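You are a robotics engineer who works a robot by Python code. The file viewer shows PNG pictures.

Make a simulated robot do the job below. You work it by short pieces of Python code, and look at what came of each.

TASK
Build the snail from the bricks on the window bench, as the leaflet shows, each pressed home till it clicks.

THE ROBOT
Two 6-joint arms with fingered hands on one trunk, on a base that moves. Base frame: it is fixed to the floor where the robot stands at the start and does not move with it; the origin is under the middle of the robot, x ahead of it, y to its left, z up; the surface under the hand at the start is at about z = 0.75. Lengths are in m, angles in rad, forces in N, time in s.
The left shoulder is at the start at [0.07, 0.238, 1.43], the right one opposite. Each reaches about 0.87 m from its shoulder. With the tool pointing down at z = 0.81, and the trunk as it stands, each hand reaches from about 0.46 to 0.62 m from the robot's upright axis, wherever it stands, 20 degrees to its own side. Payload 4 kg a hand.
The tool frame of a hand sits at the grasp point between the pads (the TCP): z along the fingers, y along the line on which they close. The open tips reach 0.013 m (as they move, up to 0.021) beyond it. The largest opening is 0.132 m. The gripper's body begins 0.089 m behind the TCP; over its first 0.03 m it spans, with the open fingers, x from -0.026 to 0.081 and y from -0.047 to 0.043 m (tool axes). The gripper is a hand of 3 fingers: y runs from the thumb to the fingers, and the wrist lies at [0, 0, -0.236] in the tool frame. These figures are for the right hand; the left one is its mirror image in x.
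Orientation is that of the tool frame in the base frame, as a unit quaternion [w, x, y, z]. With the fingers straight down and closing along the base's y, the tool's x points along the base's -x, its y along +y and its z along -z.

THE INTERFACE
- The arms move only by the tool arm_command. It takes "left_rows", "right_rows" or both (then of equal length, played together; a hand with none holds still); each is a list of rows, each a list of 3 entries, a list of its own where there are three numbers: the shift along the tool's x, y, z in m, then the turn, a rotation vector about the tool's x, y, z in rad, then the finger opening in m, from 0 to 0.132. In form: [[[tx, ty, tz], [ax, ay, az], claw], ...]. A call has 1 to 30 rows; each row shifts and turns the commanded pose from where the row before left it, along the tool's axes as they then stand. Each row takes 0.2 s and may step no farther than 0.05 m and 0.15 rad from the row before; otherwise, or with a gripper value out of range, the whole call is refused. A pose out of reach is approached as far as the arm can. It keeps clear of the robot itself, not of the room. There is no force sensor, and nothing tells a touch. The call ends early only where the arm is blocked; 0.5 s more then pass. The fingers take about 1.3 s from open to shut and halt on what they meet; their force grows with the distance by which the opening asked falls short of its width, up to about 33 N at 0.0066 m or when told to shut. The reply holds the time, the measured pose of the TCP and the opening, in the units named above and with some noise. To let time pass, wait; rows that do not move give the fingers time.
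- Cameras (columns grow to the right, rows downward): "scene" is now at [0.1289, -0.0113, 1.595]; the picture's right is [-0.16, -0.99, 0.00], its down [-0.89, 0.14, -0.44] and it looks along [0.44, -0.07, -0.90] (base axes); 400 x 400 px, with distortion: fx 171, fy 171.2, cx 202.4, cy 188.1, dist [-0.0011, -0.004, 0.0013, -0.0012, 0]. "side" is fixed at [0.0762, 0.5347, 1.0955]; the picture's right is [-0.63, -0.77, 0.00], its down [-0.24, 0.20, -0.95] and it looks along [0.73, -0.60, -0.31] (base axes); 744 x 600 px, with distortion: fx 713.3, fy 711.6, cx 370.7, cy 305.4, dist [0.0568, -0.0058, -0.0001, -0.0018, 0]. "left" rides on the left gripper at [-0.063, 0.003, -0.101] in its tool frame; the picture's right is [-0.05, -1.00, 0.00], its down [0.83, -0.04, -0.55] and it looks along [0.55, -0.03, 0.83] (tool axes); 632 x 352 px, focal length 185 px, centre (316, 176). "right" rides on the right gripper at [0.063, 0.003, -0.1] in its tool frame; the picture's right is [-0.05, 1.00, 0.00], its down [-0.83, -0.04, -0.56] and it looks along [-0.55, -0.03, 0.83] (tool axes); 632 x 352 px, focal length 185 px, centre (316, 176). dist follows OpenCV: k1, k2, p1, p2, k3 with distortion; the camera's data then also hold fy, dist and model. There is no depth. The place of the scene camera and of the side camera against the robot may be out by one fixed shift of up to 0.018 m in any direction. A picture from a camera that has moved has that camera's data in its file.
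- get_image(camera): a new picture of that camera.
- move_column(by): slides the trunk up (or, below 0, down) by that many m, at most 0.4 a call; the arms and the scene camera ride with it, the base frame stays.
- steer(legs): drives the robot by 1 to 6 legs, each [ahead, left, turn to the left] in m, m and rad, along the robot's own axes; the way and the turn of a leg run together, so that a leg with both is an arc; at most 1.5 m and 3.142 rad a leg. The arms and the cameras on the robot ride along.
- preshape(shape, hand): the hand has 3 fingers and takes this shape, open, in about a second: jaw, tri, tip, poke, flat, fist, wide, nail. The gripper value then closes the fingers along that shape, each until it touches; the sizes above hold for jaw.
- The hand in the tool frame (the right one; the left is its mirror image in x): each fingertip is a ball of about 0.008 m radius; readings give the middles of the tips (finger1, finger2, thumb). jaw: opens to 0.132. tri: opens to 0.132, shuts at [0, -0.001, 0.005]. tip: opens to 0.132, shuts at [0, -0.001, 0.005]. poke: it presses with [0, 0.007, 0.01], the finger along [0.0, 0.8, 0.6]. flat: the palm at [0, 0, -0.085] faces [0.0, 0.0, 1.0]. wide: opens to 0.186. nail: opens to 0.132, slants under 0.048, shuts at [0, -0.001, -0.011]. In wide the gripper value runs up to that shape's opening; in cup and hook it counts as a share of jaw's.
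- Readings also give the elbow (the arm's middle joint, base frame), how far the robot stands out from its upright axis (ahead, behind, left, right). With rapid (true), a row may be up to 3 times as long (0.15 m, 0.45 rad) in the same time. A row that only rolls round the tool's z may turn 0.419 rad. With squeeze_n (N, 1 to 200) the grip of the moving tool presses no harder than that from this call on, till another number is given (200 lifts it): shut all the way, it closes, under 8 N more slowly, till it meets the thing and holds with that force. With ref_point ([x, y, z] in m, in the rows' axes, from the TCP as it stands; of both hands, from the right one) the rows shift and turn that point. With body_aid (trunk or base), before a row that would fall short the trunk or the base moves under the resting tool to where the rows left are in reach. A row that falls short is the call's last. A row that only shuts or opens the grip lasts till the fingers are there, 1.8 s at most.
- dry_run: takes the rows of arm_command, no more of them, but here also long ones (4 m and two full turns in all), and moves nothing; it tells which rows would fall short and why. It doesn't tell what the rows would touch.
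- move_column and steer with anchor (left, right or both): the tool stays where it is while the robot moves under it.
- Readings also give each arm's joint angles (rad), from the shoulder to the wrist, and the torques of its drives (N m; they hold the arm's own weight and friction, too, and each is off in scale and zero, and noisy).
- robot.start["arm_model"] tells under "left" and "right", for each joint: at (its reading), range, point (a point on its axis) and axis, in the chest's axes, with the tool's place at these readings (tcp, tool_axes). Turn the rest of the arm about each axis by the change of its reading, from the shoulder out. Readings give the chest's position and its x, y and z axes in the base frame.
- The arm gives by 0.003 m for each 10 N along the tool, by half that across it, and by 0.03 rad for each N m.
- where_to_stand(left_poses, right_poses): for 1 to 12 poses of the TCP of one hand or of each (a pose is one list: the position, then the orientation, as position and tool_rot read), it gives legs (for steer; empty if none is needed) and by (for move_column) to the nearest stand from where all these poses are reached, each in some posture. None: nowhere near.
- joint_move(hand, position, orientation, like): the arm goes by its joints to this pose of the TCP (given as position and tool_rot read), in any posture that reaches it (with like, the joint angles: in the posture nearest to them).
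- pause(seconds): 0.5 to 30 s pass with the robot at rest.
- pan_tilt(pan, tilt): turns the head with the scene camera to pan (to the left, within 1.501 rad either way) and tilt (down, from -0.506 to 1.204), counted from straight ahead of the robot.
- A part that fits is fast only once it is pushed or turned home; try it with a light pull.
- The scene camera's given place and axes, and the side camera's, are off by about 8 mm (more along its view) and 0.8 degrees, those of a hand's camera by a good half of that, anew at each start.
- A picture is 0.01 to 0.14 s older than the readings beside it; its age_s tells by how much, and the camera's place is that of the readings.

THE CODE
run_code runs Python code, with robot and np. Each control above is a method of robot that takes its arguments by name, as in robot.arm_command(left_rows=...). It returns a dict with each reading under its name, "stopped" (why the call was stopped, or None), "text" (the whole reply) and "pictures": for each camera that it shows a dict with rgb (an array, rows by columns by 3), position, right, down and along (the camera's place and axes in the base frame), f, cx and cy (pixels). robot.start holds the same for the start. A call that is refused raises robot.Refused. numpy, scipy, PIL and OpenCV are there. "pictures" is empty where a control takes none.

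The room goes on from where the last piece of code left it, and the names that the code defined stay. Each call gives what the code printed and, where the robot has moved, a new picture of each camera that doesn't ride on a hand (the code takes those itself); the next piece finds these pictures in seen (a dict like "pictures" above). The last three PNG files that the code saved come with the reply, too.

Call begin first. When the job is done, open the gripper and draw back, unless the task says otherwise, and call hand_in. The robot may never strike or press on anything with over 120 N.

Request:
begin()

```text
The code runs in /workdir/runs/start0.
time: 0.0
left_position: [0.5317, 0.2496, 0.9783]
left_tool_rot: [0.0, 0.0, 1.0, 0.001]
left_grip_width: 0.1316
left_shape: jaw
left_fingertips: [[-0.0115, 0.0742, 0.0047], [0.0115, 0.073, 0.0052], [-0.0002, -0.0747, 0.0042]]
left_joint angles: [0.393, 0.031, 0.0, 1.503, 0.031, -1.894, 1.569]
left_joint torques: [13.44, -0.55, 0.35, 6.25, 0.1, 0.03, 0.04]
left_elbow: [0.2194, 0.2509, 1.1444]
right_position: [0.5855, -0.1165, 0.9515]
right_tool_rot: [0.0, 0.0, 1.0, 0.0]
right_grip_width: 0.1319
right_shape: jaw
right_fingertips: [[0.0125, 0.0746, 0.0051], [-0.0122, 0.0738, 0.0057], [0.0003, -0.0749, 0.0042]]
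right_joint angles: [0.59, -0.243, 0.0, 1.065, -0.201, -1.665, -1.452]
right_joint torques: [13.04, -4.3, -1.59, 4.73, 0.06, 0.03, 0.14]
right_elbow: [0.2689, -0.1605, 1.1883]
trunk travel left (down, up): [-0.875, 0.065]
robot x, y, heading: [0.0009, -0.0012, 0.0]
stands out: [0.627, 0.235, 0.333, 0.303]
chest position: [0.0039, 0.0011, 1.4289]
chest axes: [[1.0, 0.0, -0.003], [0.0, 1.0, -0.0004], [0.003, 0.0004, 1.0]]
head pan, tilt: [-0.161, 1.108]
at 0 s; pictures: scene, side
```

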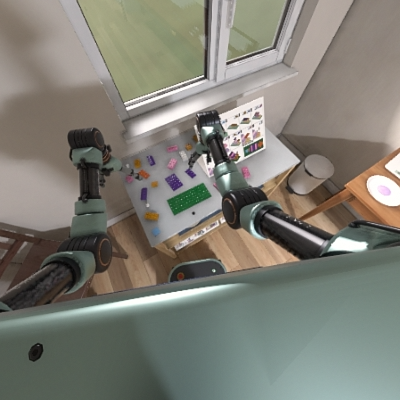

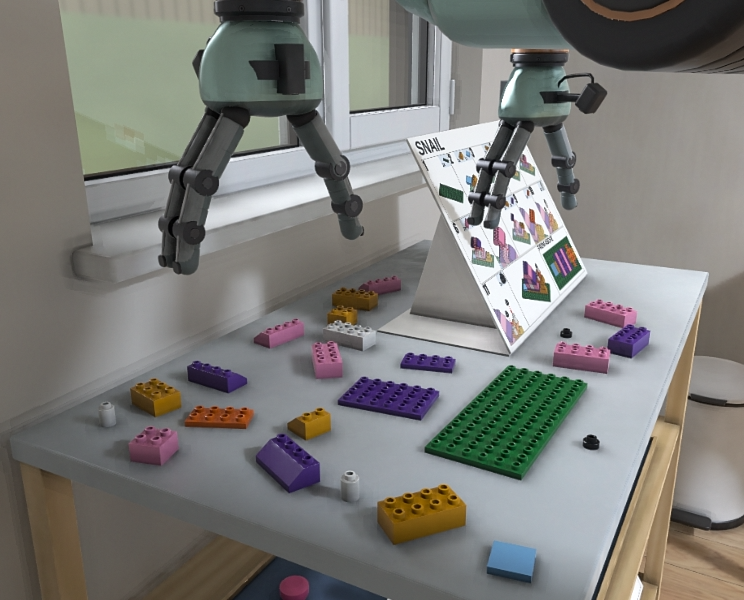

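```python
from PIL import Image
import cv2, json
print(robot.start.keys())
print(robot.start['arm_model'])
def save(p,name,scale=1):
    im=Image.fromarray(p['rgb'] if isinstance(p,dict) else p)
    if scale!=1: im=im.resize((int(im.width*scale),int(im.height*scale)),Image.LANCZOS)
    im.save(name)
for c in ['left','right']:
    r=robot.get_image(camera=c)
    p=r['pictures'][c]
    print({k:v for k,v in p.items() if k!='rgb'})
    save(p,c+'.png',2)
print(r['text'])
```

```text
dict_keys(['stopped', 'text', 'time', 'left_position', 'left_tool_rot', 'left_grip_width', 'left_shape', 'left_fingertips', 'left_joint angles', 'left_joint torques', 'left_elbow', 'right_position', 'right_tool_rot', 'right_grip_width', 'right_shape', 'right_fingertips', 'right_joint angles', 'right_joint torques', 'right_elbow', 'trunk travel left (down, up)', 'robot x, y, heading', 'stands out', 'chest position', 'chest axes', 'head pan, tilt', 'pictures', 'arm_model'])
{'left': {'at': [0.39357, 0.03194, 0.0, 1.50203, 0.03107, -1.89368, 1.56835], 'range': [[-1.15192, 2.96706], [-0.40143, 2.56563], [0.0, 0.0], [0.03491, 2.51327], [-2.86234, 2.86234], [-2.00713, 2.00713], [-3.00197, 3.00197]], 'point': [[0.0658, 0.1673, 0.0007], [0.0658, 0.2371, 0.0007], [0.1029, 0.2402, -0.0879], [0.2171, 0.2474, -0.2832], [0.3223, 0.2486, -0.279], [0.5254, 0.2491, -0.21], [0.5256, 0.2491, -0.265]], 'axis': [[0.0, -1.0, -0.0004], [0.9224, -0.0002, 0.3862], [0.0, 0.0, 0.0], [0.0123, -0.9995, -0.0299], [-0.9467, -0.0021, -0.322], [0.0024, -1.0, -0.0005], [-0.0049, -0.0005, 1.0]], 'slides': [False, False, False, False, False, False, False], 'tcp': [0.5265, 0.2492, -0.4463], 'tool_axes': [[-1.0, 0.0001, -0.0049], [0.0001, 1.0, 0.0005], [0.0049, 0.0005, -1.0]]}, 'right': {'at': [0.59044, -0.24173, 0.0, 1.06448, -0.20106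, -1.66504, -1.45281], 'range': [[-1.15192, 2.96706], [-0.40143, 2.56563], [0.0, 0.0], [0.03491, 2.51327], [-2.86234, 2.86234], [-2.00713, 2.00713], [-3.00197, 3.00197]], 'point': [[0.0658, -0.1685, 0.0006], [0.0658, -0.2383, 0.0005], [0.118, -0.2152, -0.0769], [0.2646, -0.1614, -0.2407], [0.3666, -0.1434, -0.2599], [0.5786, -0.1185, -0.2387], [0.5788, -0.1185, -0.2937]], 'axis': [[0.0, -1.0, -0.0004], [-0.829, 0.0002, -0.5593], [0.0, 0.0, 0.0], [0.1339, -0.9708, -0.1989], [0.9883, 0.1161, 0.0987], [0.1167, -0.9932, -0.0002], [0.0046, 0.0008, -1.0]], 'slides': [False, False, False, False, False, False, False], 'tcp': [0.5797, -0.1183, -0.4751], 'tool_axes': [[-1.0, 0.0011, -0.0046], [0.0011, 1.0, 0.0008], [0.0046, 0.0008, -1.0]]}}
{'position': array([0.5948, 0.2541, 1.0816]), 'right': array([ 5.200e-02, -9.987e-01,  7.000e-04]), 'down': array([-0.8311, -0.0429,  0.5545]), 'along': array([-0.5537, -0.0294, -0.8322]), 'f': 184.8, 'cx': 316.0, 'cy': 176.0, 'age_s': 0.114}
{'position': array([ 0.5239, -0.1139,  1.0499]), 'right': array([ 0.0545,  0.9985, -0.0012]), 'down': array([ 0.8312, -0.0447,  0.5542]), 'along': array([ 0.5533, -0.0313, -0.8323]), 'f': 184.8, 'cx': 316.0, 'cy': 176.0, 'age_s': 0.113}
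taken
at 0 s; pictures: left.png, right.png
```

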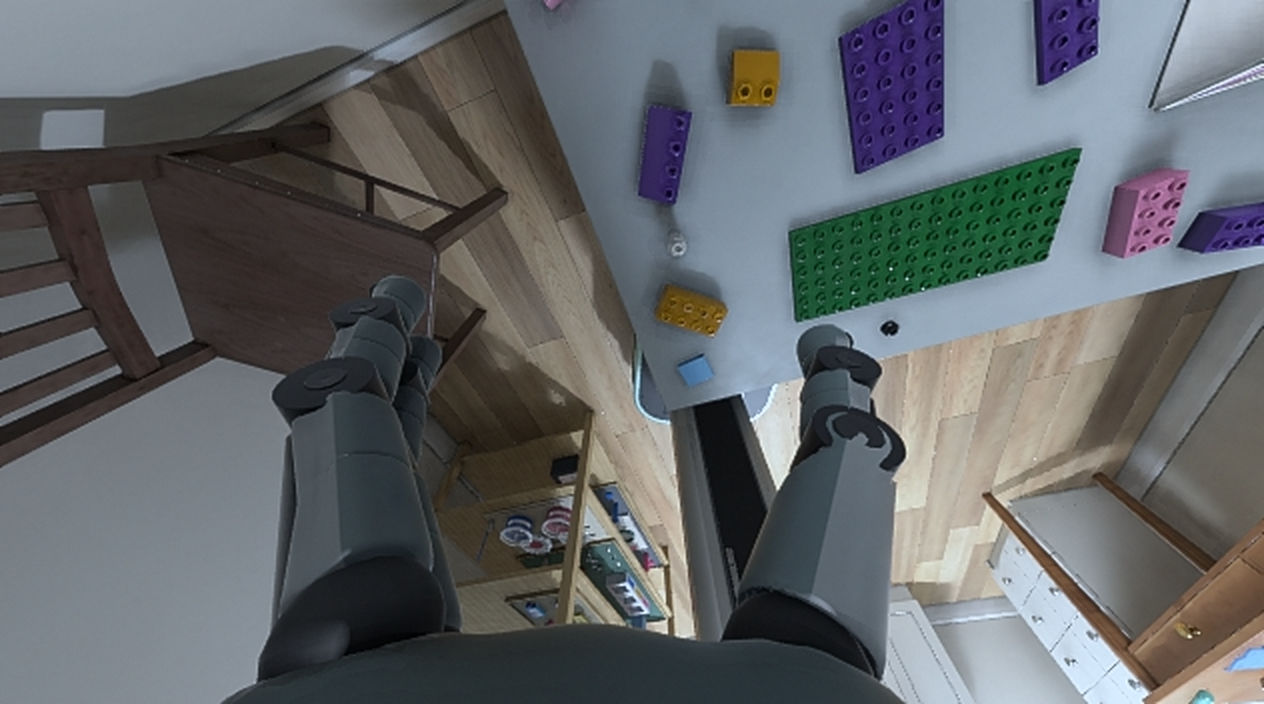

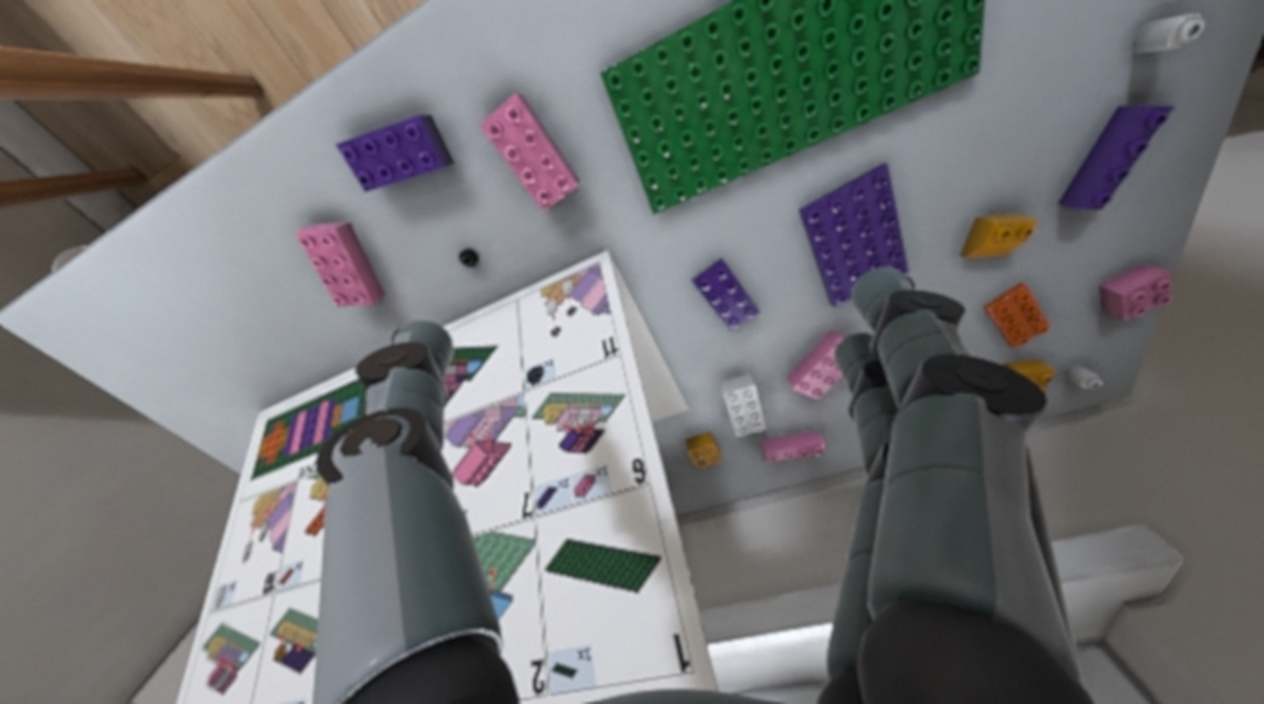

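```python
from scipy.spatial.transform import Rotation as Rot
np.set_printoptions(precision=4,suppress=True,linewidth=160)
def q2R(q): return Rot.from_quat([q[1],q[2],q[3],q[0]]).as_matrix()
def R2q(R):
    q=Rot.from_matrix(R).as_quat(); return [float(q[3]),float(q[0]),float(q[1]),float(q[2])]
def ray(p,u,v):
    if 'dist' in p and p['dist'] is not None:
        K=np.array([[p['f'],0,p['cx']],[0,p.get('fy',p['f']),p['cy']],[0,0,1]])
        x,y=cv2.undistortPoints(np.array([[[u,v]]],float),K,np.array(p['dist'],float))[0,0]
    else:
        x=(u-p['cx'])/p['f']; y=(v-p['cy'])/p['f']
    d=np.array(p['along'])+x*np.array(p['right'])+y*np.array(p['down'])
    return d/np.linalg.norm(d)
def bp(p,u,v,z):
    d=ray(p,u,v); o=np.array(p['position']); return o+d*(z-o[2])/d[2]
def proj(p,X):
    X=np.atleast_2d(X)-np.array(p['position'])
    z=X@np.array(p['along']); x=X@np.array(p['right'])/z; y=X@np.array(p['down'])/z
    if 'dist' in p and p['dist'] is not None:
        k1,k2,p1,p2,k3=p['dist']; r2=x*x+y*y; c=1+k1*r2+k2*r2**2+k3*r2**3
        x,y=x*c+2*p1*x*y+p2*(r2+2*x*x), y*c+p1*(r2+2*y*y)+2*p2*x*y
    return np.stack([p['cx']+p['f']*x,p['cy']+p.get('fy',p['f'])*y],1)
def tri(obs):
    A=np.zeros((3,3));b=np.zeros(3)
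    for p,u,v in obs:
        d=ray(p,u,v);M=np.eye(3)-np.outer(d,d);A+=M;b+=M@np.array(p['position'])
    return np.linalg.solve(A,b)
S0=robot.start['pictures']['side']; C0=robot.start['pictures']['scene']
print({k:v for k,v in S0.items() if k!='rgb'})
L0=robot.get_image(camera='left')['pictures']['left']; R0=robot.get_image(camera='right')['pictures']['right']
print('green', tri([(S0,424,450),(L0,395,115.5)]), tri([(S0,510,367),(L0,540,74.5),(R0,327,106)]))
for n,uv in dict(bl=(510,353),g1=(424,453),g2=(522,480),g3=(588,385),g4=(510,368),tc1=(8,437),tc2=(709,272),tc3=(430,240)).items(): print(n,bp(S0,*uv,0.75))
print('leaf bl',tri([(S0,510,353),(R0,303.5,126)]),'br',tri([(S0,589,272),(R0,130,205)]))
print('leaf tl',tri([(S0,408,138),(C0,215,110)]))
save(C0,'scene.png',3)
save(S0['rgb'][100:380,380:660],'side.png',4)
```

```text
{'position': array([0.0762, 0.5347, 1.0955]), 'right': array([-0.6333, -0.7739,  0.    ]), 'down': array([-0.2422,  0.1982, -0.9498]), 'along': array([ 0.735 , -0.6015, -0.313 ]), 'f': 713.3, 'cx': 370.7, 'cy': 305.4, 'fy': 711.6, 'dist': array([ 0.0568, -0.0058, -0.0001, -0.0018,  0.    ]), 'model': 'radial', 'age_s': 0.105}
green [0.5111 0.1114 0.7514] [ 0.5882 -0.1007  0.7531]
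bl [ 0.6226 -0.1438  0.75  ]
g1 [0.5086 0.1155 0.75  ]
g2 [0.4199 0.0803 0.75  ]
g3 [ 0.5019 -0.1371  0.75  ]
g4 [ 0.5906 -0.1059  0.75  ]
tc1 [0.7927 0.4073 0.75  ]
tc2 [ 0.6528 -0.7169  0.75  ]
tc3 [ 1.1545 -0.5121  0.75  ]
leaf bl [ 0.6216 -0.1408  0.7514] br [ 0.7678 -0.5212  0.7601]
leaf tl [ 0.8592 -0.188   0.9958]
at 0 s; pictures: scene.png, side.png
```

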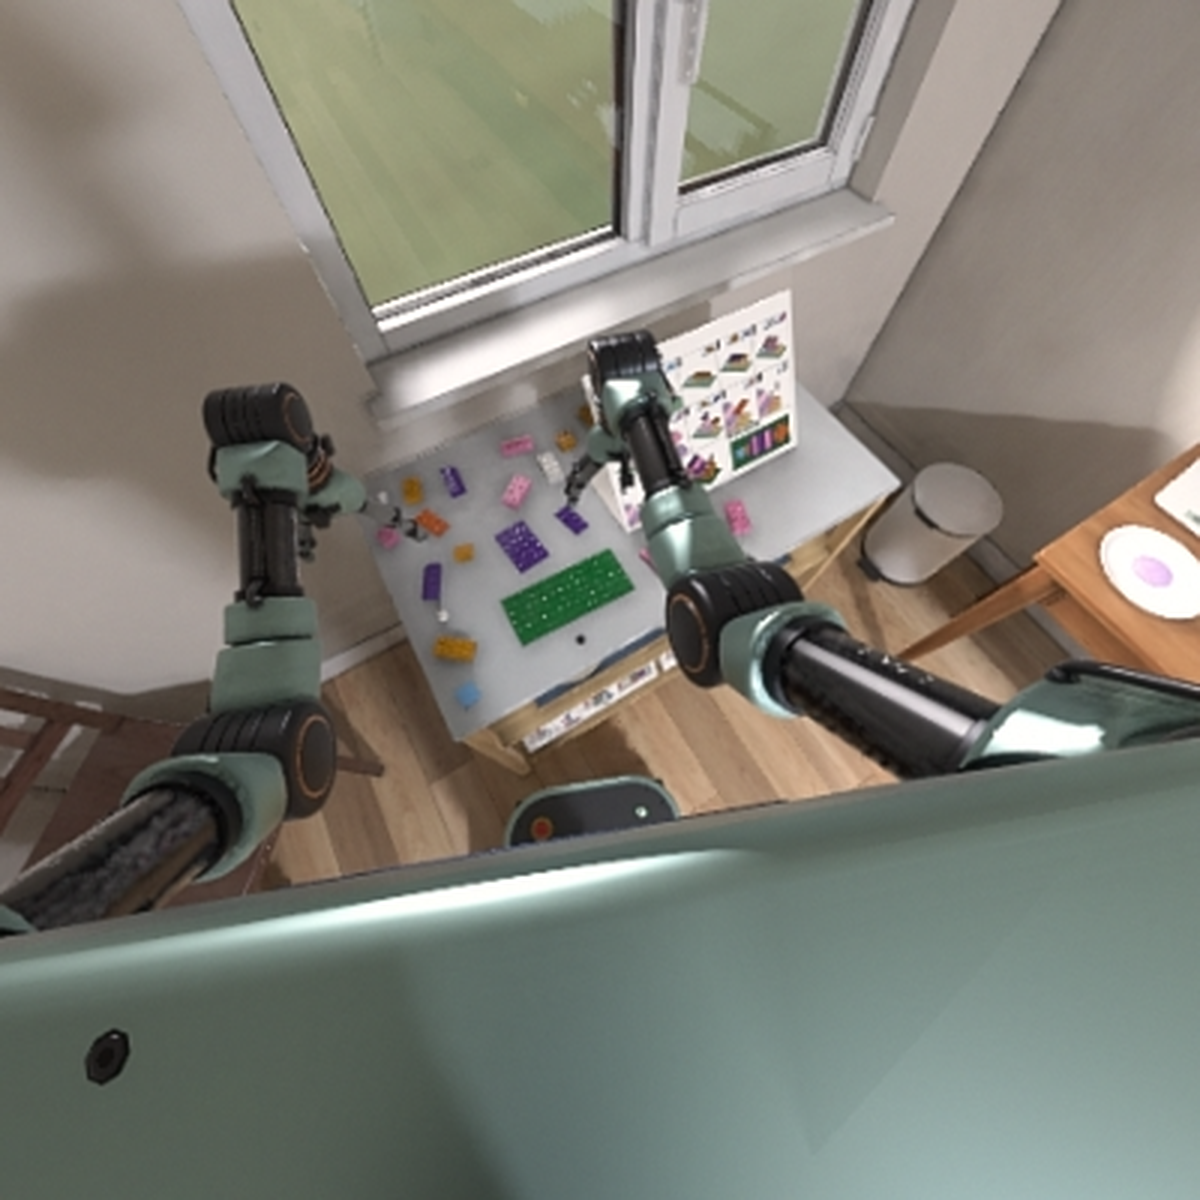

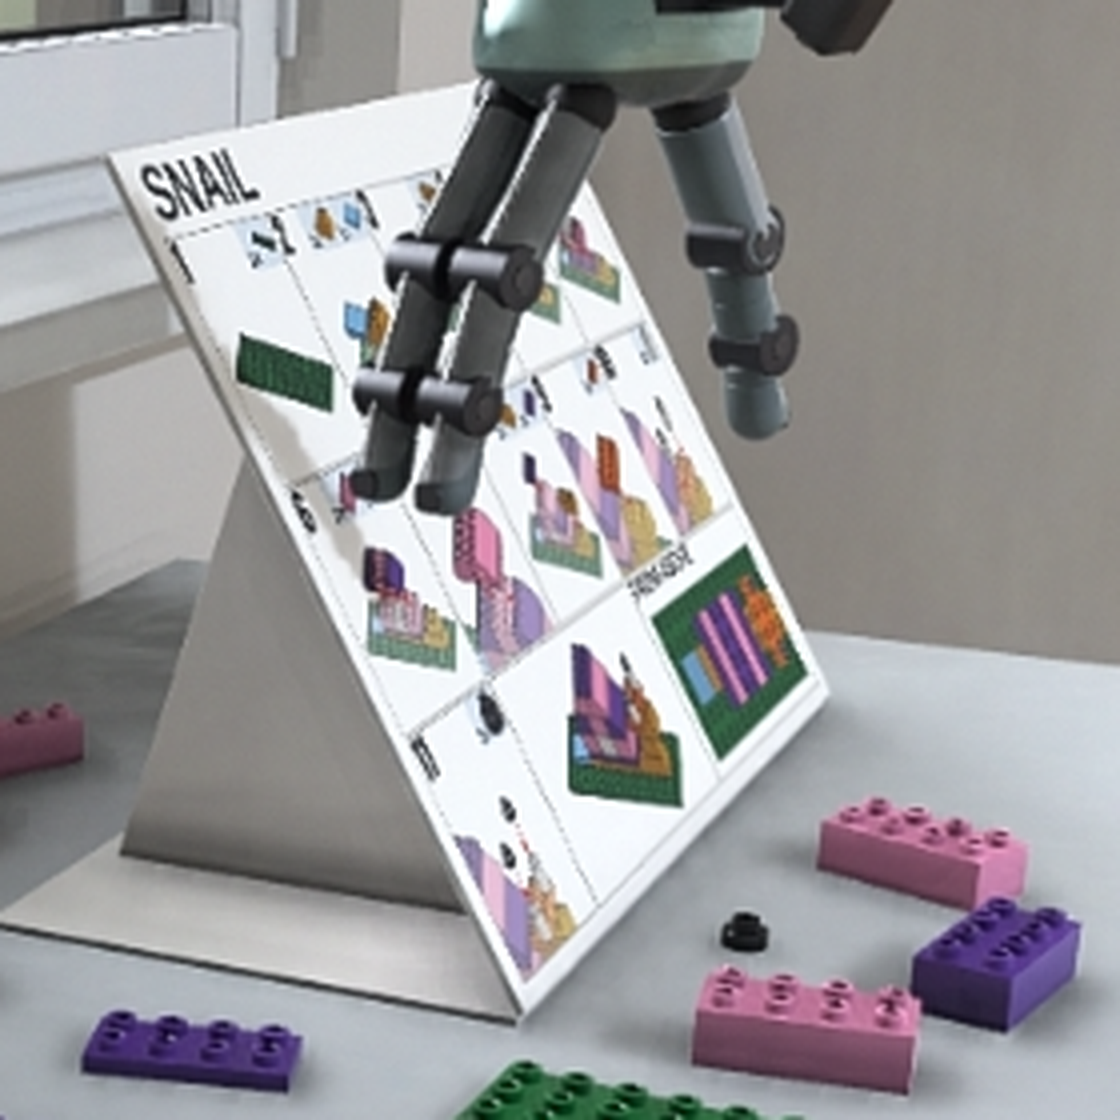

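```python
import time
t=time.time()
rs=[robot.pause(seconds=0.5) for i in range(8)]
print(time.time()-t)
for k in ['left_position','left_tool_rot','right_position','right_tool_rot','robot x, y, heading','left_grip_width','right_joint torques','right_joint angles']:
    a=np.array([r[k] for r in rs]); print(k,a.mean(0),a.std(0))
print(rs[-1]['text'])
r=robot.get_image(camera='left'); print(r.keys())
bl=np.array([0.6216,-0.1408,0.7514]); ex=np.array([0.347,-0.938,0]); ey=np.array([0.938,0.347,0])
d=ray(S0,408,138); o=S0['position']; tl=o+d*((bl-o)@ex)/(d@ex); print(tl,np.linalg.norm(tl-bl),np.degrees(np.arctan2((tl-bl)[2],(tl-bl)@ey)))
```

```text
3.2562148571014404
left_position [0.5317 0.2492 0.9781] [0.     0.0001 0.    ]
left_tool_rot [0.    0.    1.    0.001] [0. 0. 0. 0.]
right_position [ 0.5856 -0.1168  0.9514] [0.     0.0001 0.    ]
right_tool_rot [0. 0. 1. 0.] [0. 0. 0. 0.]
robot x, y, heading [ 0.0009 -0.0012  0.    ] [0. 0. 0.]
left_grip_width 0.1316 0.0
right_joint torques [13.0663 -4.26   -1.4563  4.6487  0.0725  0.03    0.145 ] [0.1237 0.2316 0.147  0.1549 0.0244 0.0206 0.0173]
right_joint angles [ 0.592 -0.241  0.     1.063 -0.201 -1.665 -1.452] [0. 0. 0. 0. 0. 0. 0.]
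time: 4.1
left_position: [0.5317, 0.2492, 0.9781]
left_tool_rot: [0.0, 0.0, 1.0, 0.001]
left_grip_width: 0.1316
left_shape: jaw
left_fingertips: [[-0.0115, 0.0742, 0.0047], [0.0115, 0.073, 0.0052], [-0.0002, -0.0747, 0.0042]]
left_joint angles: [0.394, 0.031, 0.0, 1.501, 0.031, -1.894, 1.569]
left_joint torques: [13.2, -0.3, 0.42, 6.3, 0.15, 0.07, 0.03]
left_elbow: [0.2224, 0.2473, 1.142]
right_position: [0.5856, -0.1169, 0.9514]
right_tool_rot: [0.0, 0.0, 1.0, 0.0]
right_grip_width: 0.1319
right_shape: jaw
right_fingertips: [[0.0125, 0.0746, 0.0051], [-0.0122, 0.0738, 0.0057], [0.0003, -0.0749, 0.0042]]
right_joint angles: [0.592, -0.241, 0.0, 1.063, -0.201, -1.665, -1.452]
right_joint torques: [12.98, -4.47, -1.23, 4.54, 0.1, 0.01, 0.16]
right_elbow: [0.2675, -0.163, 1.1878]
trunk travel left (down, up): [-0.875, 0.065]
robot x, y, heading: [0.0009, -0.0012, 0.0]
stands out: [0.627, 0.235, 0.333, 0.303]
chest position: [0.0039, 0.0011, 1.4289]
chest axes: [[1.0, 0.0, -0.003], [0.0, 1.0, -0.0004], [0.003, 0.0004, 1.0]]
head pan, tilt: [-0.161, 1.108]
dict_keys(['stopped', 'text', 'taken', 'pictures'])
[ 0.763  -0.0885  1.0138] 0.3026348785269138 60.109901786868676
at 4 s; pictures: scene, side
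```

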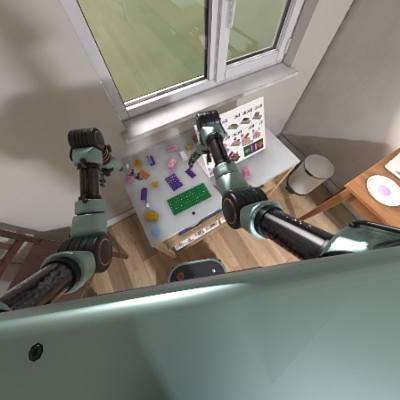

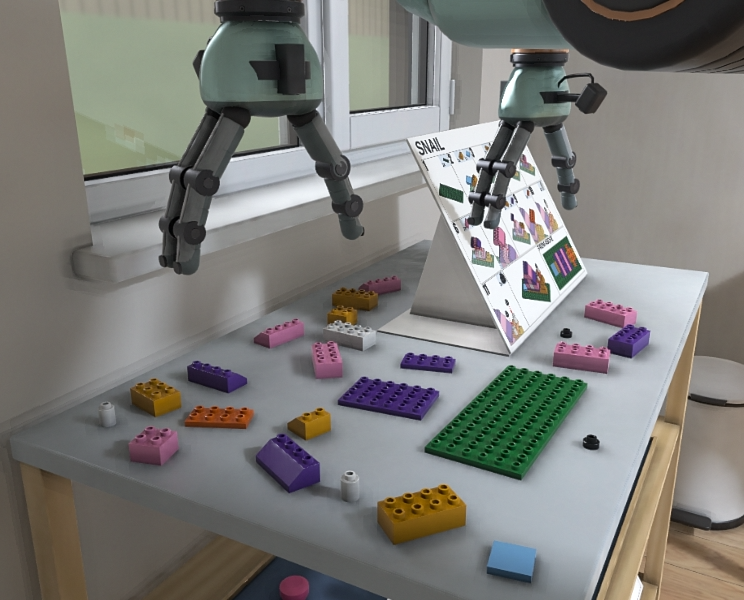

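```python
ST={'r':rs[-1]}
def upd(r):
    if 'left_position' in r: ST['r']=r
    if r.get('stopped'): print('STOPPED:',r['stopped'])
    return r
def rd(t=0.5): return upd(robot.pause(seconds=t))
def pose(h):
    r=ST['r']; return np.array(r[h+'_position'],float), q2R(r[h+'_tool_rot'])
GR={'left':0.132,'right':0.132}
def mkrows(p0,R0,p1,R1,g0,g1,step=0.04,rstep=0.12,n=None):
    rv=Rot.from_matrix(R0.T@R1).as_rotvec()
    if n is None: n=max(1,int(np.ceil(np.linalg.norm(p1-p0)/step)),int(np.ceil(np.linalg.norm(rv)/rstep)))
    rows=[];R=R0.copy();dR=Rot.from_rotvec(rv/n).as_matrix()
    for i in range(n):
        rows.append([list(map(float,R.T@(p1-p0)/n)),list(map(float,rv/n)),float(g0+(g1-g0)*(i+1)/n)])
        R=R@dR
    return rows
def send(h,rows,**kw):
    r=None
    for i in range(0,len(rows),30):
        r=upd(robot.arm_command(**{h+'_rows':rows[i:i+30]},**kw))
        if r.get('stopped'): print(r['text'][:600]); break
    GR[h]=rows[-1][2]
    return r
def go(h,p1=None,R1=None,g=None,step=0.04,rstep=0.12,**kw):
    p0,R0=pose(h)
    p1=p0 if p1 is None else np.array(p1,float); R1=R0 if R1 is None else R1
    g=GR[h] if g is None else g
    r=send(h,mkrows(p0,R0,p1,R1,g,g,step,rstep),**kw)
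    p,R=pose(h); e=p-p1; er=Rot.from_matrix(R@R1.T).as_rotvec()
    if np.linalg.norm(e)>0.003 or np.linalg.norm(er)>0.02: print('go err',h,e,er)
    return r
def dry(h,p1,R1):
    p0,R0=pose(h)
    return robot.dry_run(**{h+'_rows':mkrows(p0,R0,np.array(p1,float),R1,GR[h],GR[h],0.1,0.3)})['text']
def Rz(a): return Rot.from_rotvec([0,0,a]).as_matrix()
RD=np.diag([-1.,1,-1])
def img(c): return robot.get_image(camera=c)['pictures'][c]
print(dry('right',[0.40,-0.28,1.05],RD))
print(dry('left',[0.45,0.25,1.02],RD))
```

```text
right hand would fall short: row 1, 2, 3 (row 1: the arm would meet the robot's body; short by 0.058 m and 0.0 rad; no clear posture reaches the last pose from here; it does with the base 0.071 m ahead and 0.071 to the left; it does with the tool turned by [0.262, 0.0, 0.0] rad about the base axes; with body_aid the robot looks for a place from which the rows are in reach)
right fingertips at the last pose, as now bent (base frame): [[0.386, -0.207, 1.045], [0.41, -0.207, 1.045], [0.398, -0.356, 1.046]]
left hand would fall short: row 1 (row 1: joint 5 at its end (1 is at the shoulder); short by 0.043 m and 0.0 rad; the last pose is in reach with the trunk moved by 0.05 m; with body_aid the robot looks for a place from which the rows are in reach)
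left fingertips at the last pose, as now bent (base frame): [[0.462, 0.324, 1.017], [0.438, 0.324, 1.017], [0.449, 0.175, 1.018]]
at 4 s; pictures: scene, side
```

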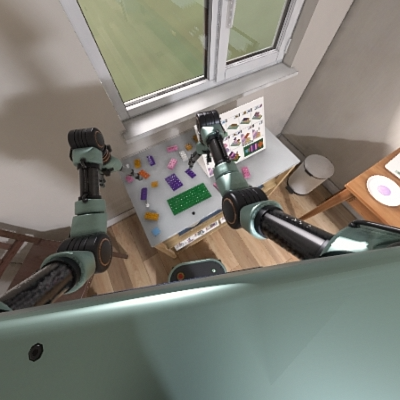

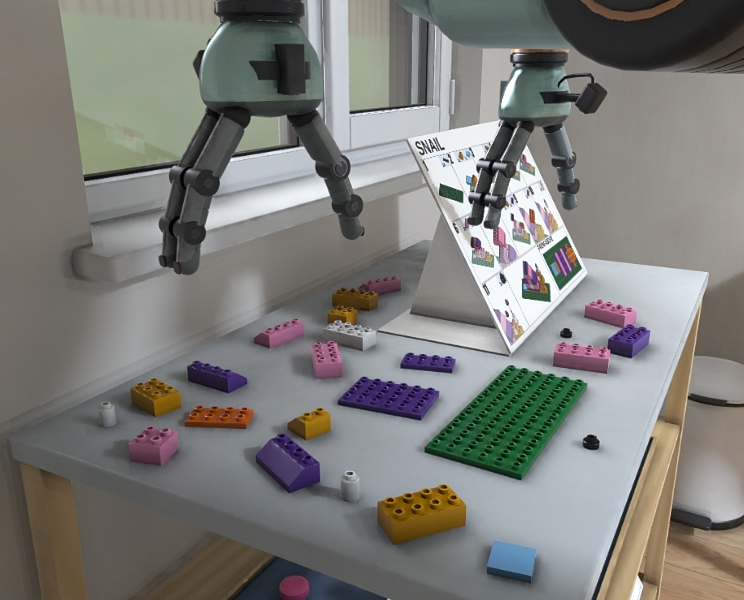

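```python
from scipy.optimize import least_squares
AM=robot.start['arm_model']
JI=[0,1,3,4,5,6]
def fk(h,q):
    m=AM[h]; R=np.eye(3); t=np.zeros(3); pts=[];axs=[]
    for i in JI:
        a=np.array(m['axis'][i]); a=a/np.linalg.norm(a); c=np.array(m['point'][i])
        pts.append(R@c+t); axs.append(R@a)
        Ri=Rot.from_rotvec(a*(q[i]-m['at'][i])).as_matrix()
        t=t+R@(c-Ri@c); R=R@Ri
    return R@np.array(m['tcp'])+t, R@np.array(m['tool_axes']).T, np.array(pts), np.array(axs)
def chest(r=None):
    r=r or ST['r']; return np.array(r['chest position']), np.array(r['chest axes']).T
def ik(h,p,R,q0=None,ch=None):
    cp,cR=ch or chest(); pl=cR.T@(np.array(p)-cp); Rl=cR.T@R
    q=np.array(ST['r'][h+'_joint angles'] if q0 is None else q0,float)
    rg=np.array(AM[h]['range'])[JI]
    for it in range(60):
        pp,RR,pts,axs=fk(h,q)
        e=np.r_[pl-pp,0.3*Rot.from_matrix(Rl@RR.T).as_rotvec()]
        if np.linalg.norm(e)<1e-5: break
        J=np.vstack([np.cross(axs,pp-pts).T,0.3*axs.T])
        dq=np.linalg.solve(J.T@J+1e-5*np.eye(6),J.T@e); dq*=min(1,0.3/np.abs(dq).max())
        q[JI]=np.clip(q[JI]+dq,rg[:,0],rg[:,1])
    return q,np.linalg.norm(e)
for h in ['left','right']:
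    pp,RR,pts,axs=fk(h,ST['r'][h+'_joint angles']); cp,cR=chest(); print(cR@pp+cp,pose(h)[0])
# reach map, tool down, chest frame
for z in [-0.72,-0.66,-0.6,-0.55,-0.5,-0.45,-0.4]:
    print('z',z)
    for y in [0.35,0.24,0.12,0.0,-0.1]:
        s=''
        for x in np.arange(0.3,0.76,0.025):
            q,e=ik('left',[x,y,z],RD,ch=(np.zeros(3),np.eye(3))); s+='#' if e<1e-3 else '.'
        print('  y',y,s)
```

```text
[0.529  0.2496 0.9808] [0.5317 0.2492 0.9781]
[ 0.5826 -0.1178  0.9524] [ 0.5856 -0.1169  0.9514]
z -0.72
  y 0.35 #######............
  y 0.24 ########...........
  y 0.12 #######............
  y 0.0 ....#..............
  y -0.1 ...................
z -0.66
  y 0.35 ##########.........
  y 0.24 ##########.........
  y 0.12 ##########.........
  y 0.0 .......#...........
  y -0.1 ...................
z -0.6
  y 0.35 ############.......
  y 0.24 ############.......
  y 0.12 .###########.......
  y 0.0 .........#.........
  y -0.1 ...................
z -0.55
  y 0.35 #############......
  y 0.24 #############......
  y 0.12 ....#########......
  y 0.0 ...................
  y -0.1 ...................
z -0.5
  y 0.35 ##############.....
  y 0.24 ##############.....
  y 0.12 .....#########.....
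  y 0.0 ...................
  y -0.1 ...................
z -0.45
  y 0.35 ###############....
  y 0.24 ##..###########....
  y 0.12 .......########....
  y 0.0 ...................
  y -0.1 ...................
z -0.4
  y 0.35 #####...#######....
  y 0.24 ..........######...
  y 0.12 ........#######....
  y 0.0 .............#.....
  y -0.1 ...................
at 4 s; pictures: none, as the robot has not moved
```

```python
ims=[]
for pan in [1.45,-1.45]:
    upd(robot.pan_tilt(pan=pan,tilt=0.9)); p=img('scene'); ims.append(p)
Image.fromarray(np.hstack([p['rgb'] for p in ims])).resize((1600,800),Image.LANCZOS).save('a.png')
upd(robot.pan_tilt(pan=0,tilt=1.1))
for uv in [(314,178),(290,192),(334,185),(305,215)]: print(uv,bp(C0,*uv,0.0))
print(bp(C0,345,184,0.75))
for uv in [(590,205),(585,330),(1000,480),(460,330)]: print(bp(L0,uv[0]/2,uv[1]/2,0))
```

```text
(314, 178) [ 0.8361 -1.3445  0.    ]
(290, 192) [ 0.7193 -1.024   0.    ]
(334, 185) [ 0.723 -1.517  0.   ]
(305, 215) [ 0.463  -1.0737  0.    ]
[ 0.4397 -0.8739  0.75  ]
[0.3595 0.358  0.    ]
[-0.0437  0.3793  0.    ]
[-0.741  -1.5027  0.    ]
[-0.0655  0.8013  0.    ]
at 11 s; pictures: scene, side, a.png
```

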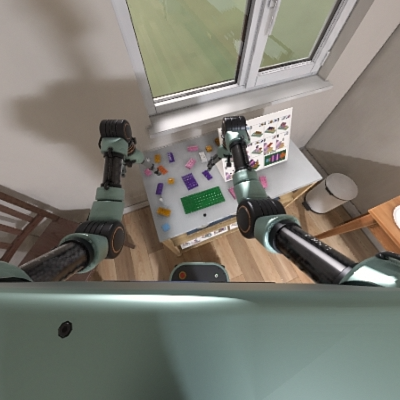

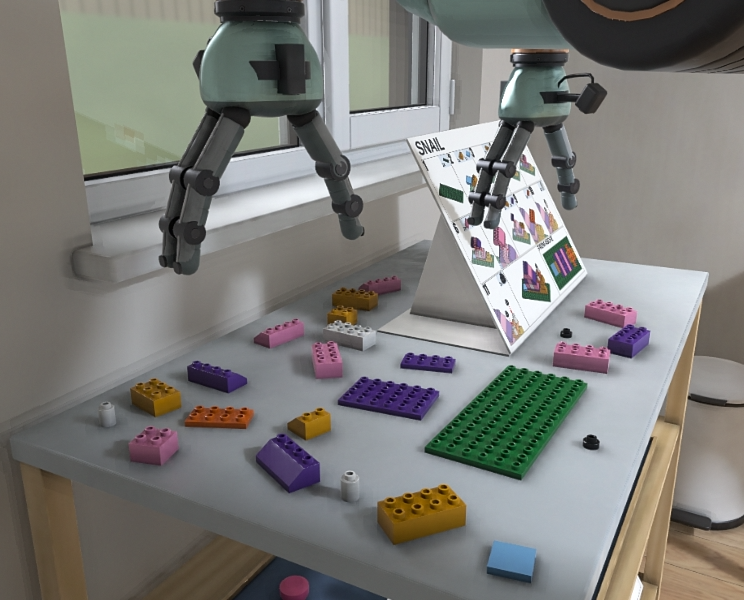

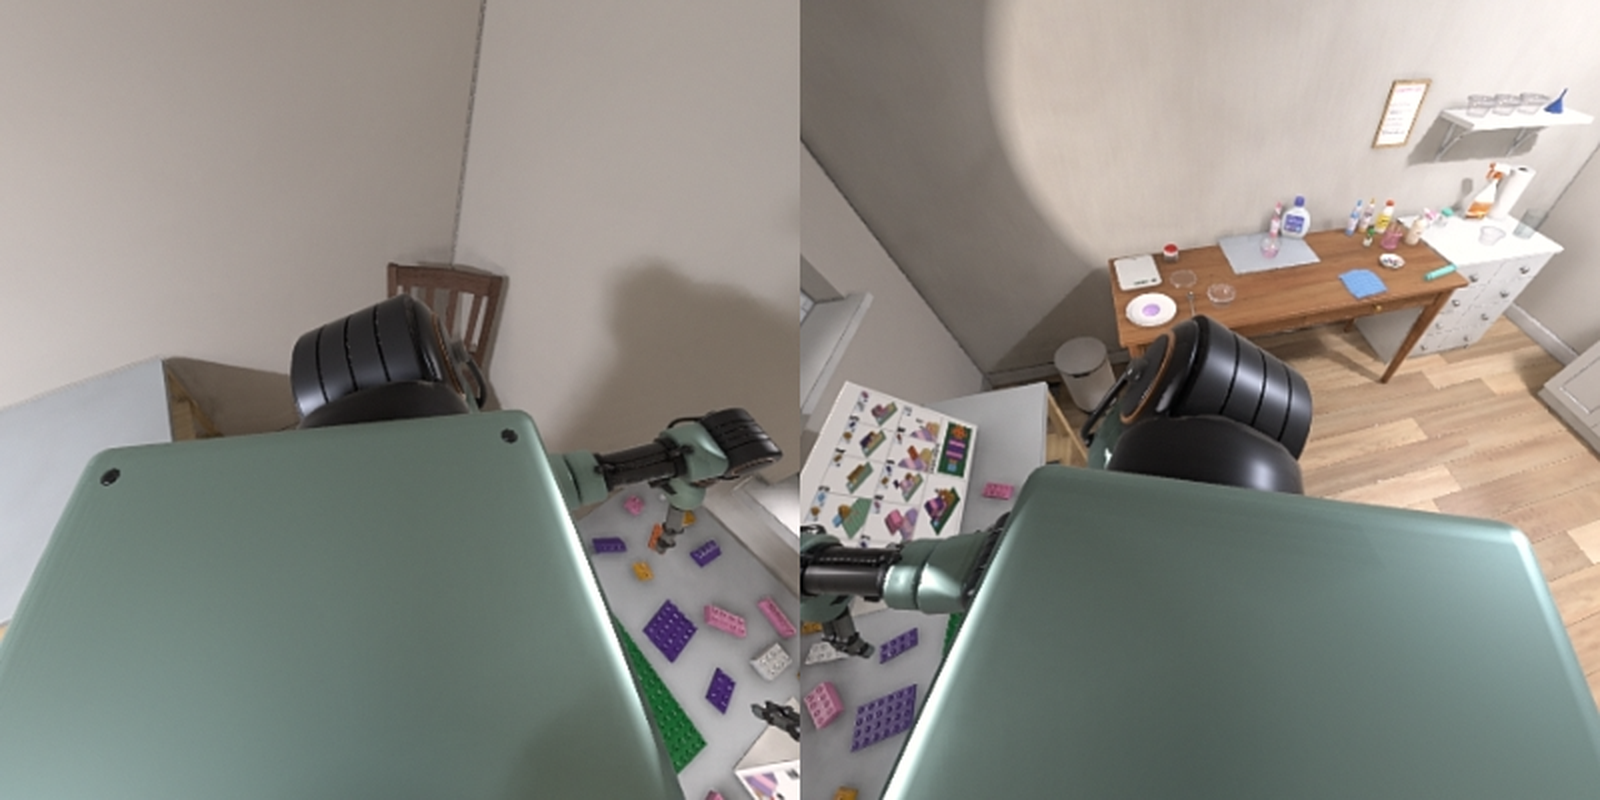

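```python
TH=0.355
RB=Rz(TH)
def W(u,v,z=0.): return RB@np.array([u,v,z])
def Bn(p): return np.array(p)@RB
def base(): 
    x,y,th=ST['r']['robot x, y, heading']; b=Bn([x,y,0]); return np.array([b[0],b[1],th-TH])
def base_to(u,v,dth=None,turn_first=False,**kw):
    x,y,th=ST['r']['robot x, y, heading']; t=W(u,v)
    th1=th if dth is None else TH+dth
    legs=[]
    d=Rz(th1 if turn_first else th).T@np.array([t[0]-x,t[1]-y,0])
    if np.linalg.norm(d)>0.004: legs.append([float(d[0]),float(d[1]),0.0])
    if abs(th1-th)>0.01: legs.insert(0 if turn_first else len(legs),[0.,0.,float(th1-th)])
    if legs: r=upd(robot.steer(legs=legs,**kw))
    print('base',base())
upd(robot.move_column(by=0.05))
base_to(-0.16,-0.15)
base_to(-0.16,-0.5)
print(ST['r']['text'])
```

```text
base [-0.1622 -0.1464 -0.358 ]
base [-0.1566 -0.5048 -0.35  ]
time: 17.0
left_position: [0.5597, -0.2727, 1.0288]
left_tool_rot: [-0.001, -0.001, 1.0, -0.002]
left_grip_width: 0.1316
left_shape: jaw
left_fingertips: [[-0.0115, 0.0742, 0.0047], [0.0115, 0.073, 0.0052], [-0.0002, -0.0747, 0.0042]]
left_joint angles: [0.394, 0.033, 0.0, 1.504, 0.031, -1.899, 1.569]
left_joint torques: [13.85, -1.01, 0.32, 6.05, 0.2, 0.12, 0.04]
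left_elbow: [0.2505, -0.2781, 1.195]
right_position: [0.6125, -0.64, 1.0008]
right_tool_rot: [-0.001, -0.001, 1.0, -0.001]
right_grip_width: 0.1319
right_shape: jaw
right_fingertips: [[0.0125, 0.0746, 0.0051], [-0.0122, 0.0738, 0.0057], [0.0003, -0.0749, 0.0042]]
right_joint angles: [0.588, -0.243, 0.0, 1.07, -0.202, -1.67, -1.454]
right_joint torques: [13.47, -3.44, -1.53, 4.65, 0.08, 0.1, 0.21]
right_elbow: [0.296, -0.6875, 1.2356]
trunk travel left (down, up): [-0.924, 0.016]
robot x, y, heading: [0.0286, -0.5278, 0.005]
stands out: [0.625, 0.267, 0.336, 0.301]
chest position: [0.0295, -0.5238, 1.4785]
chest axes: [[1.0, 0.0029, -0.002], [-0.0029, 1.0, -0.0025], [0.002, 0.0025, 1.0]]
head pan, tilt: [0.002, 1.098]
at 17 s; pictures: scene, side
```

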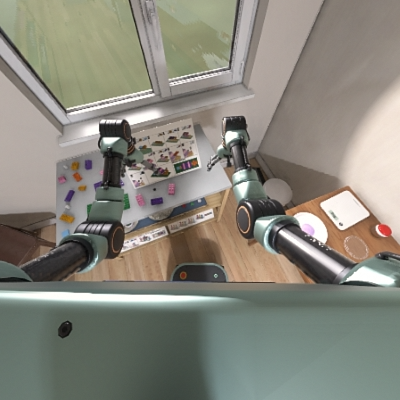

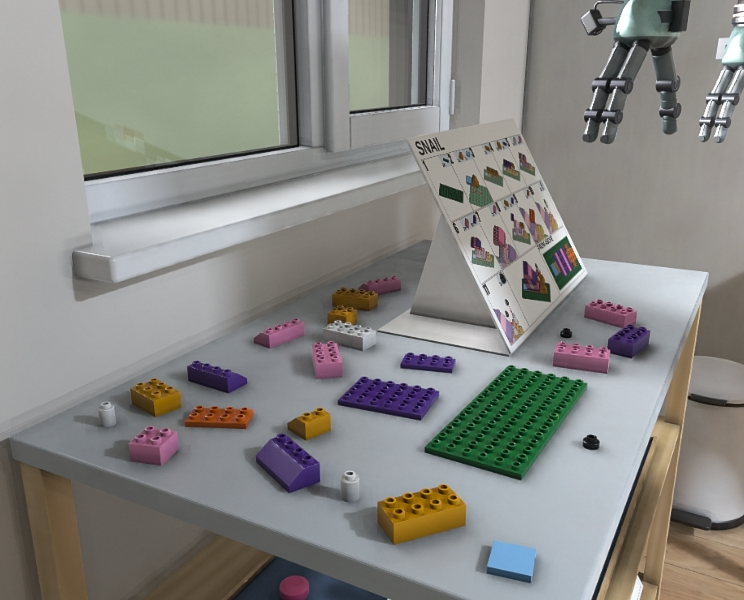

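```python
LB=np.array([0.6216,-0.1408,0.7514]); La=W(0,-1,0); Lb=W(0.5,0,0.866); Ln=W(-0.866,0,0.5)
CAML=np.array([-0.063,0.003,-0.101])
def Rpitch(pitch,yaw=0):  # pitch forward from straight down, yaw against the bench
    return Rz(TH+yaw)@Rot.from_rotvec([0,-pitch,0]).as_matrix()@RD
R1=Rpitch(np.radians(70),-0.0)
cam=LB+La*0.2+Lb*0.17+Ln*0.24
p1=cam-R1@CAML
print(Bn(p1),(p1-LB)@Ln)
upd(robot.move_column(by=-0.08))
print(dry('left',p1,R1))
```

```text
[ 0.4844 -0.5511  0.9249] 0.1295858854171992
left hand would fall short: row 3, 4, 5 (row 3: the arm would meet the robot's body; short by 0.017 m and 0.175 rad; the last pose is in reach with the trunk moved by -0.75 m; with body_aid the robot looks for a place from which the rows are in reach)
left fingertips at the last pose, as now bent (base frame): [[0.627, -0.276, 0.936], [0.619, -0.279, 0.913], [0.674, -0.418, 0.925]]
at 19 s; pictures: scene, side
```

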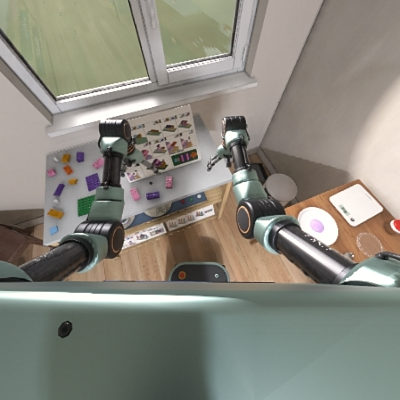

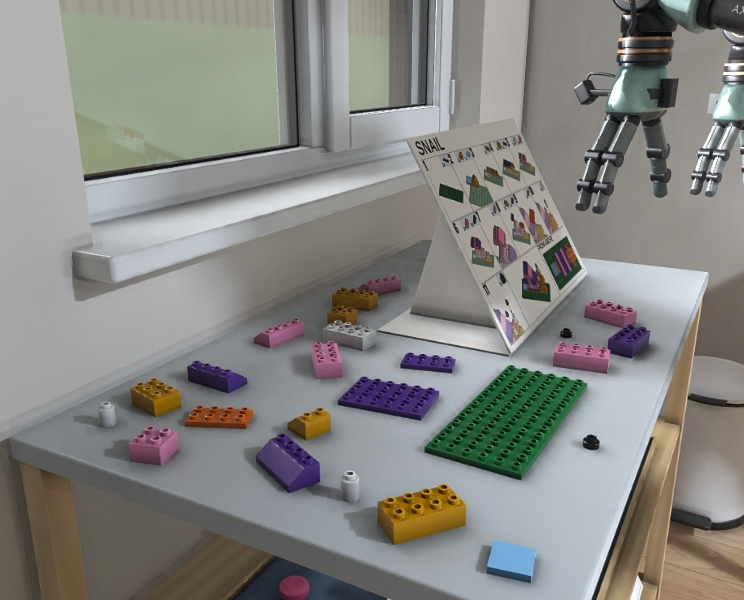

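```python
R1=Rpitch(np.radians(70),-0.3)
cam=LB+La*0.17+Lb*0.17+Ln*0.24
p1=cam-R1@CAML
t=dry('left',p1,R1);print(t)
if 'fall short' not in t or 'no row' in t:
    go('left',p1,R1); p=img('left'); save(p,'a.png',2)
```

```text
left hand would fall short: row 5 (row 5: the arm would meet the robot's body; short by 0.005 m and 0.052 rad; the last pose is in reach with the trunk moved by 0.05 m; with body_aid the robot looks for a place from which the rows are in reach)
left fingertips at the last pose, as now bent (base frame): [[0.642, -0.268, 0.936], [0.634, -0.268, 0.913], [0.645, -0.417, 0.925]]
at 19 s; pictures: scene, side
```

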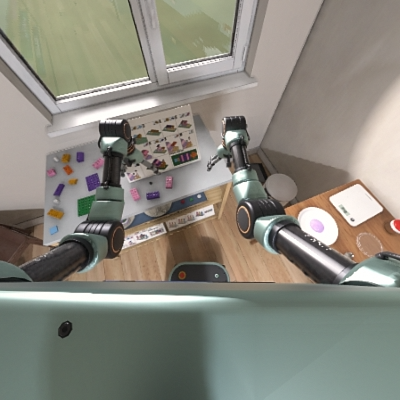

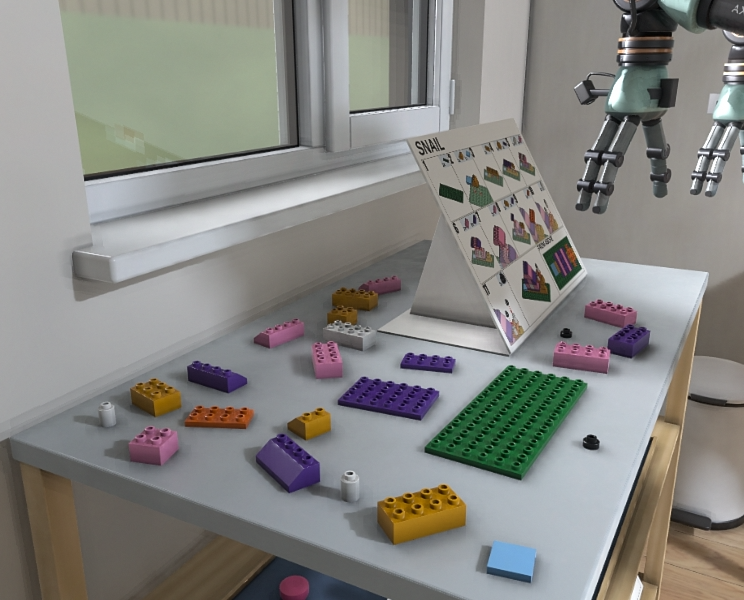

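```python
R1=Rpitch(np.radians(65),-0.3)
cam=LB+La*0.14+Lb*0.19+Ln*0.22
p1=cam-R1@CAML
t=dry('left',p1,R1);print(t)
if 'would fall short' not in t:
    go('left',p1,R1); p=img('left'); save(p,'a.png',2)
```

```text
every row is in reach
left fingertips at the last pose, as now bent (base frame): [[0.65, -0.231, 0.936], [0.639, -0.231, 0.915], [0.652, -0.38, 0.926]]
at 22 s; pictures: scene, side, a.png
```

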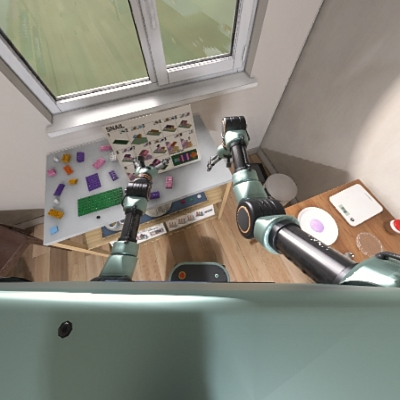

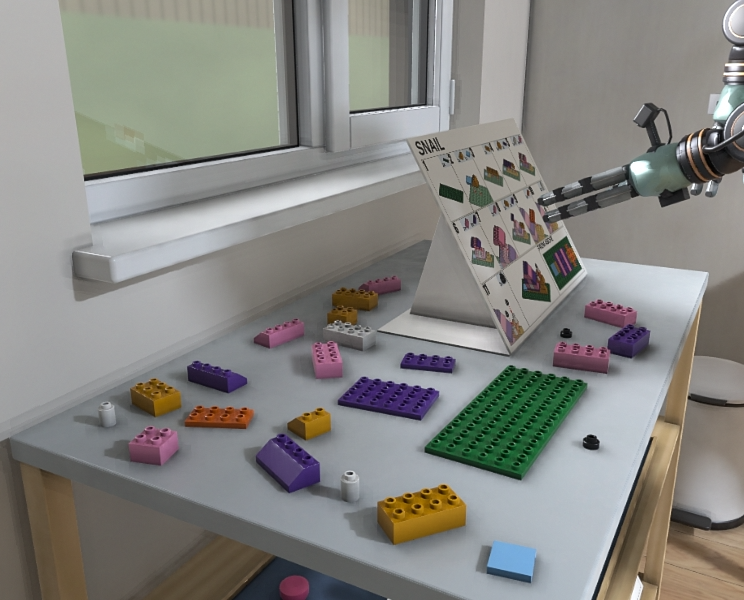

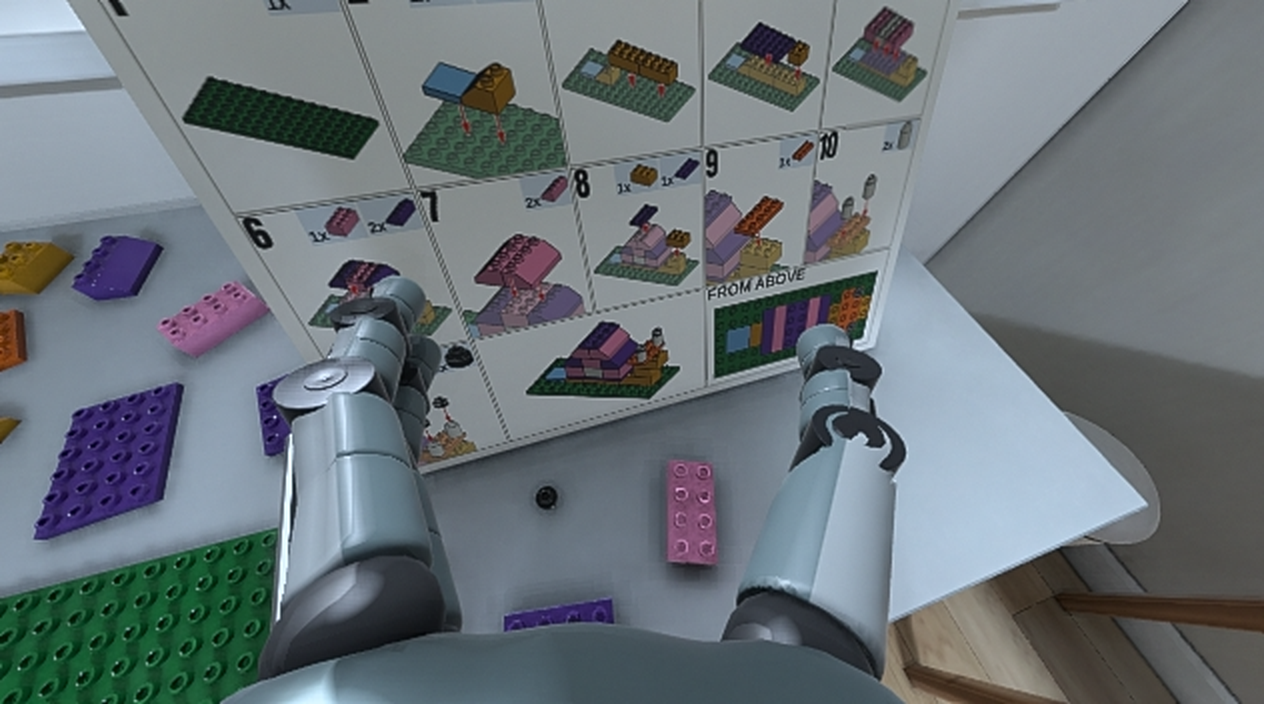

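```python
PA=p
def rect(p,a0,a1,b0,b1,res=0.0002):
    A,Bq=np.meshgrid(np.arange(a0,a1,res),np.arange(b1,b0,-res))
    X=LB+A.reshape(-1,1)*La+Bq.reshape(-1,1)*Lb
    uv=proj(p,X).astype(np.float32)
    return cv2.remap(p['rgb'],uv[:,0].reshape(A.shape),uv[:,1].reshape(A.shape),cv2.INTER_LANCZOS4)
cam=LB+La*0.04+Lb*0.20+Ln*0.19
R1=Rpitch(np.radians(70),-0.2)
p1=cam-R1@CAML
t=dry('left',p1,R1);print(t)
if 'would fall short' not in t:
    go('left',p1,R1,g=0.0); rd(1); PB=img('left'); save(PB,'a.png',2)
    save(np.vstack([rect(PA,-0.02,0.42,-0.02,0.32,0.0005),rect(PB,-0.02,0.42,-0.02,0.32,0.0005)]),'b.png')
```

```text
every row is in reach
left fingertips at the last pose, as now bent (base frame): [[0.647, -0.119, 0.936], [0.639, -0.12, 0.913], [0.665, -0.267, 0.925]]
at 24 s; pictures: scene, side, a.png, b.png
```

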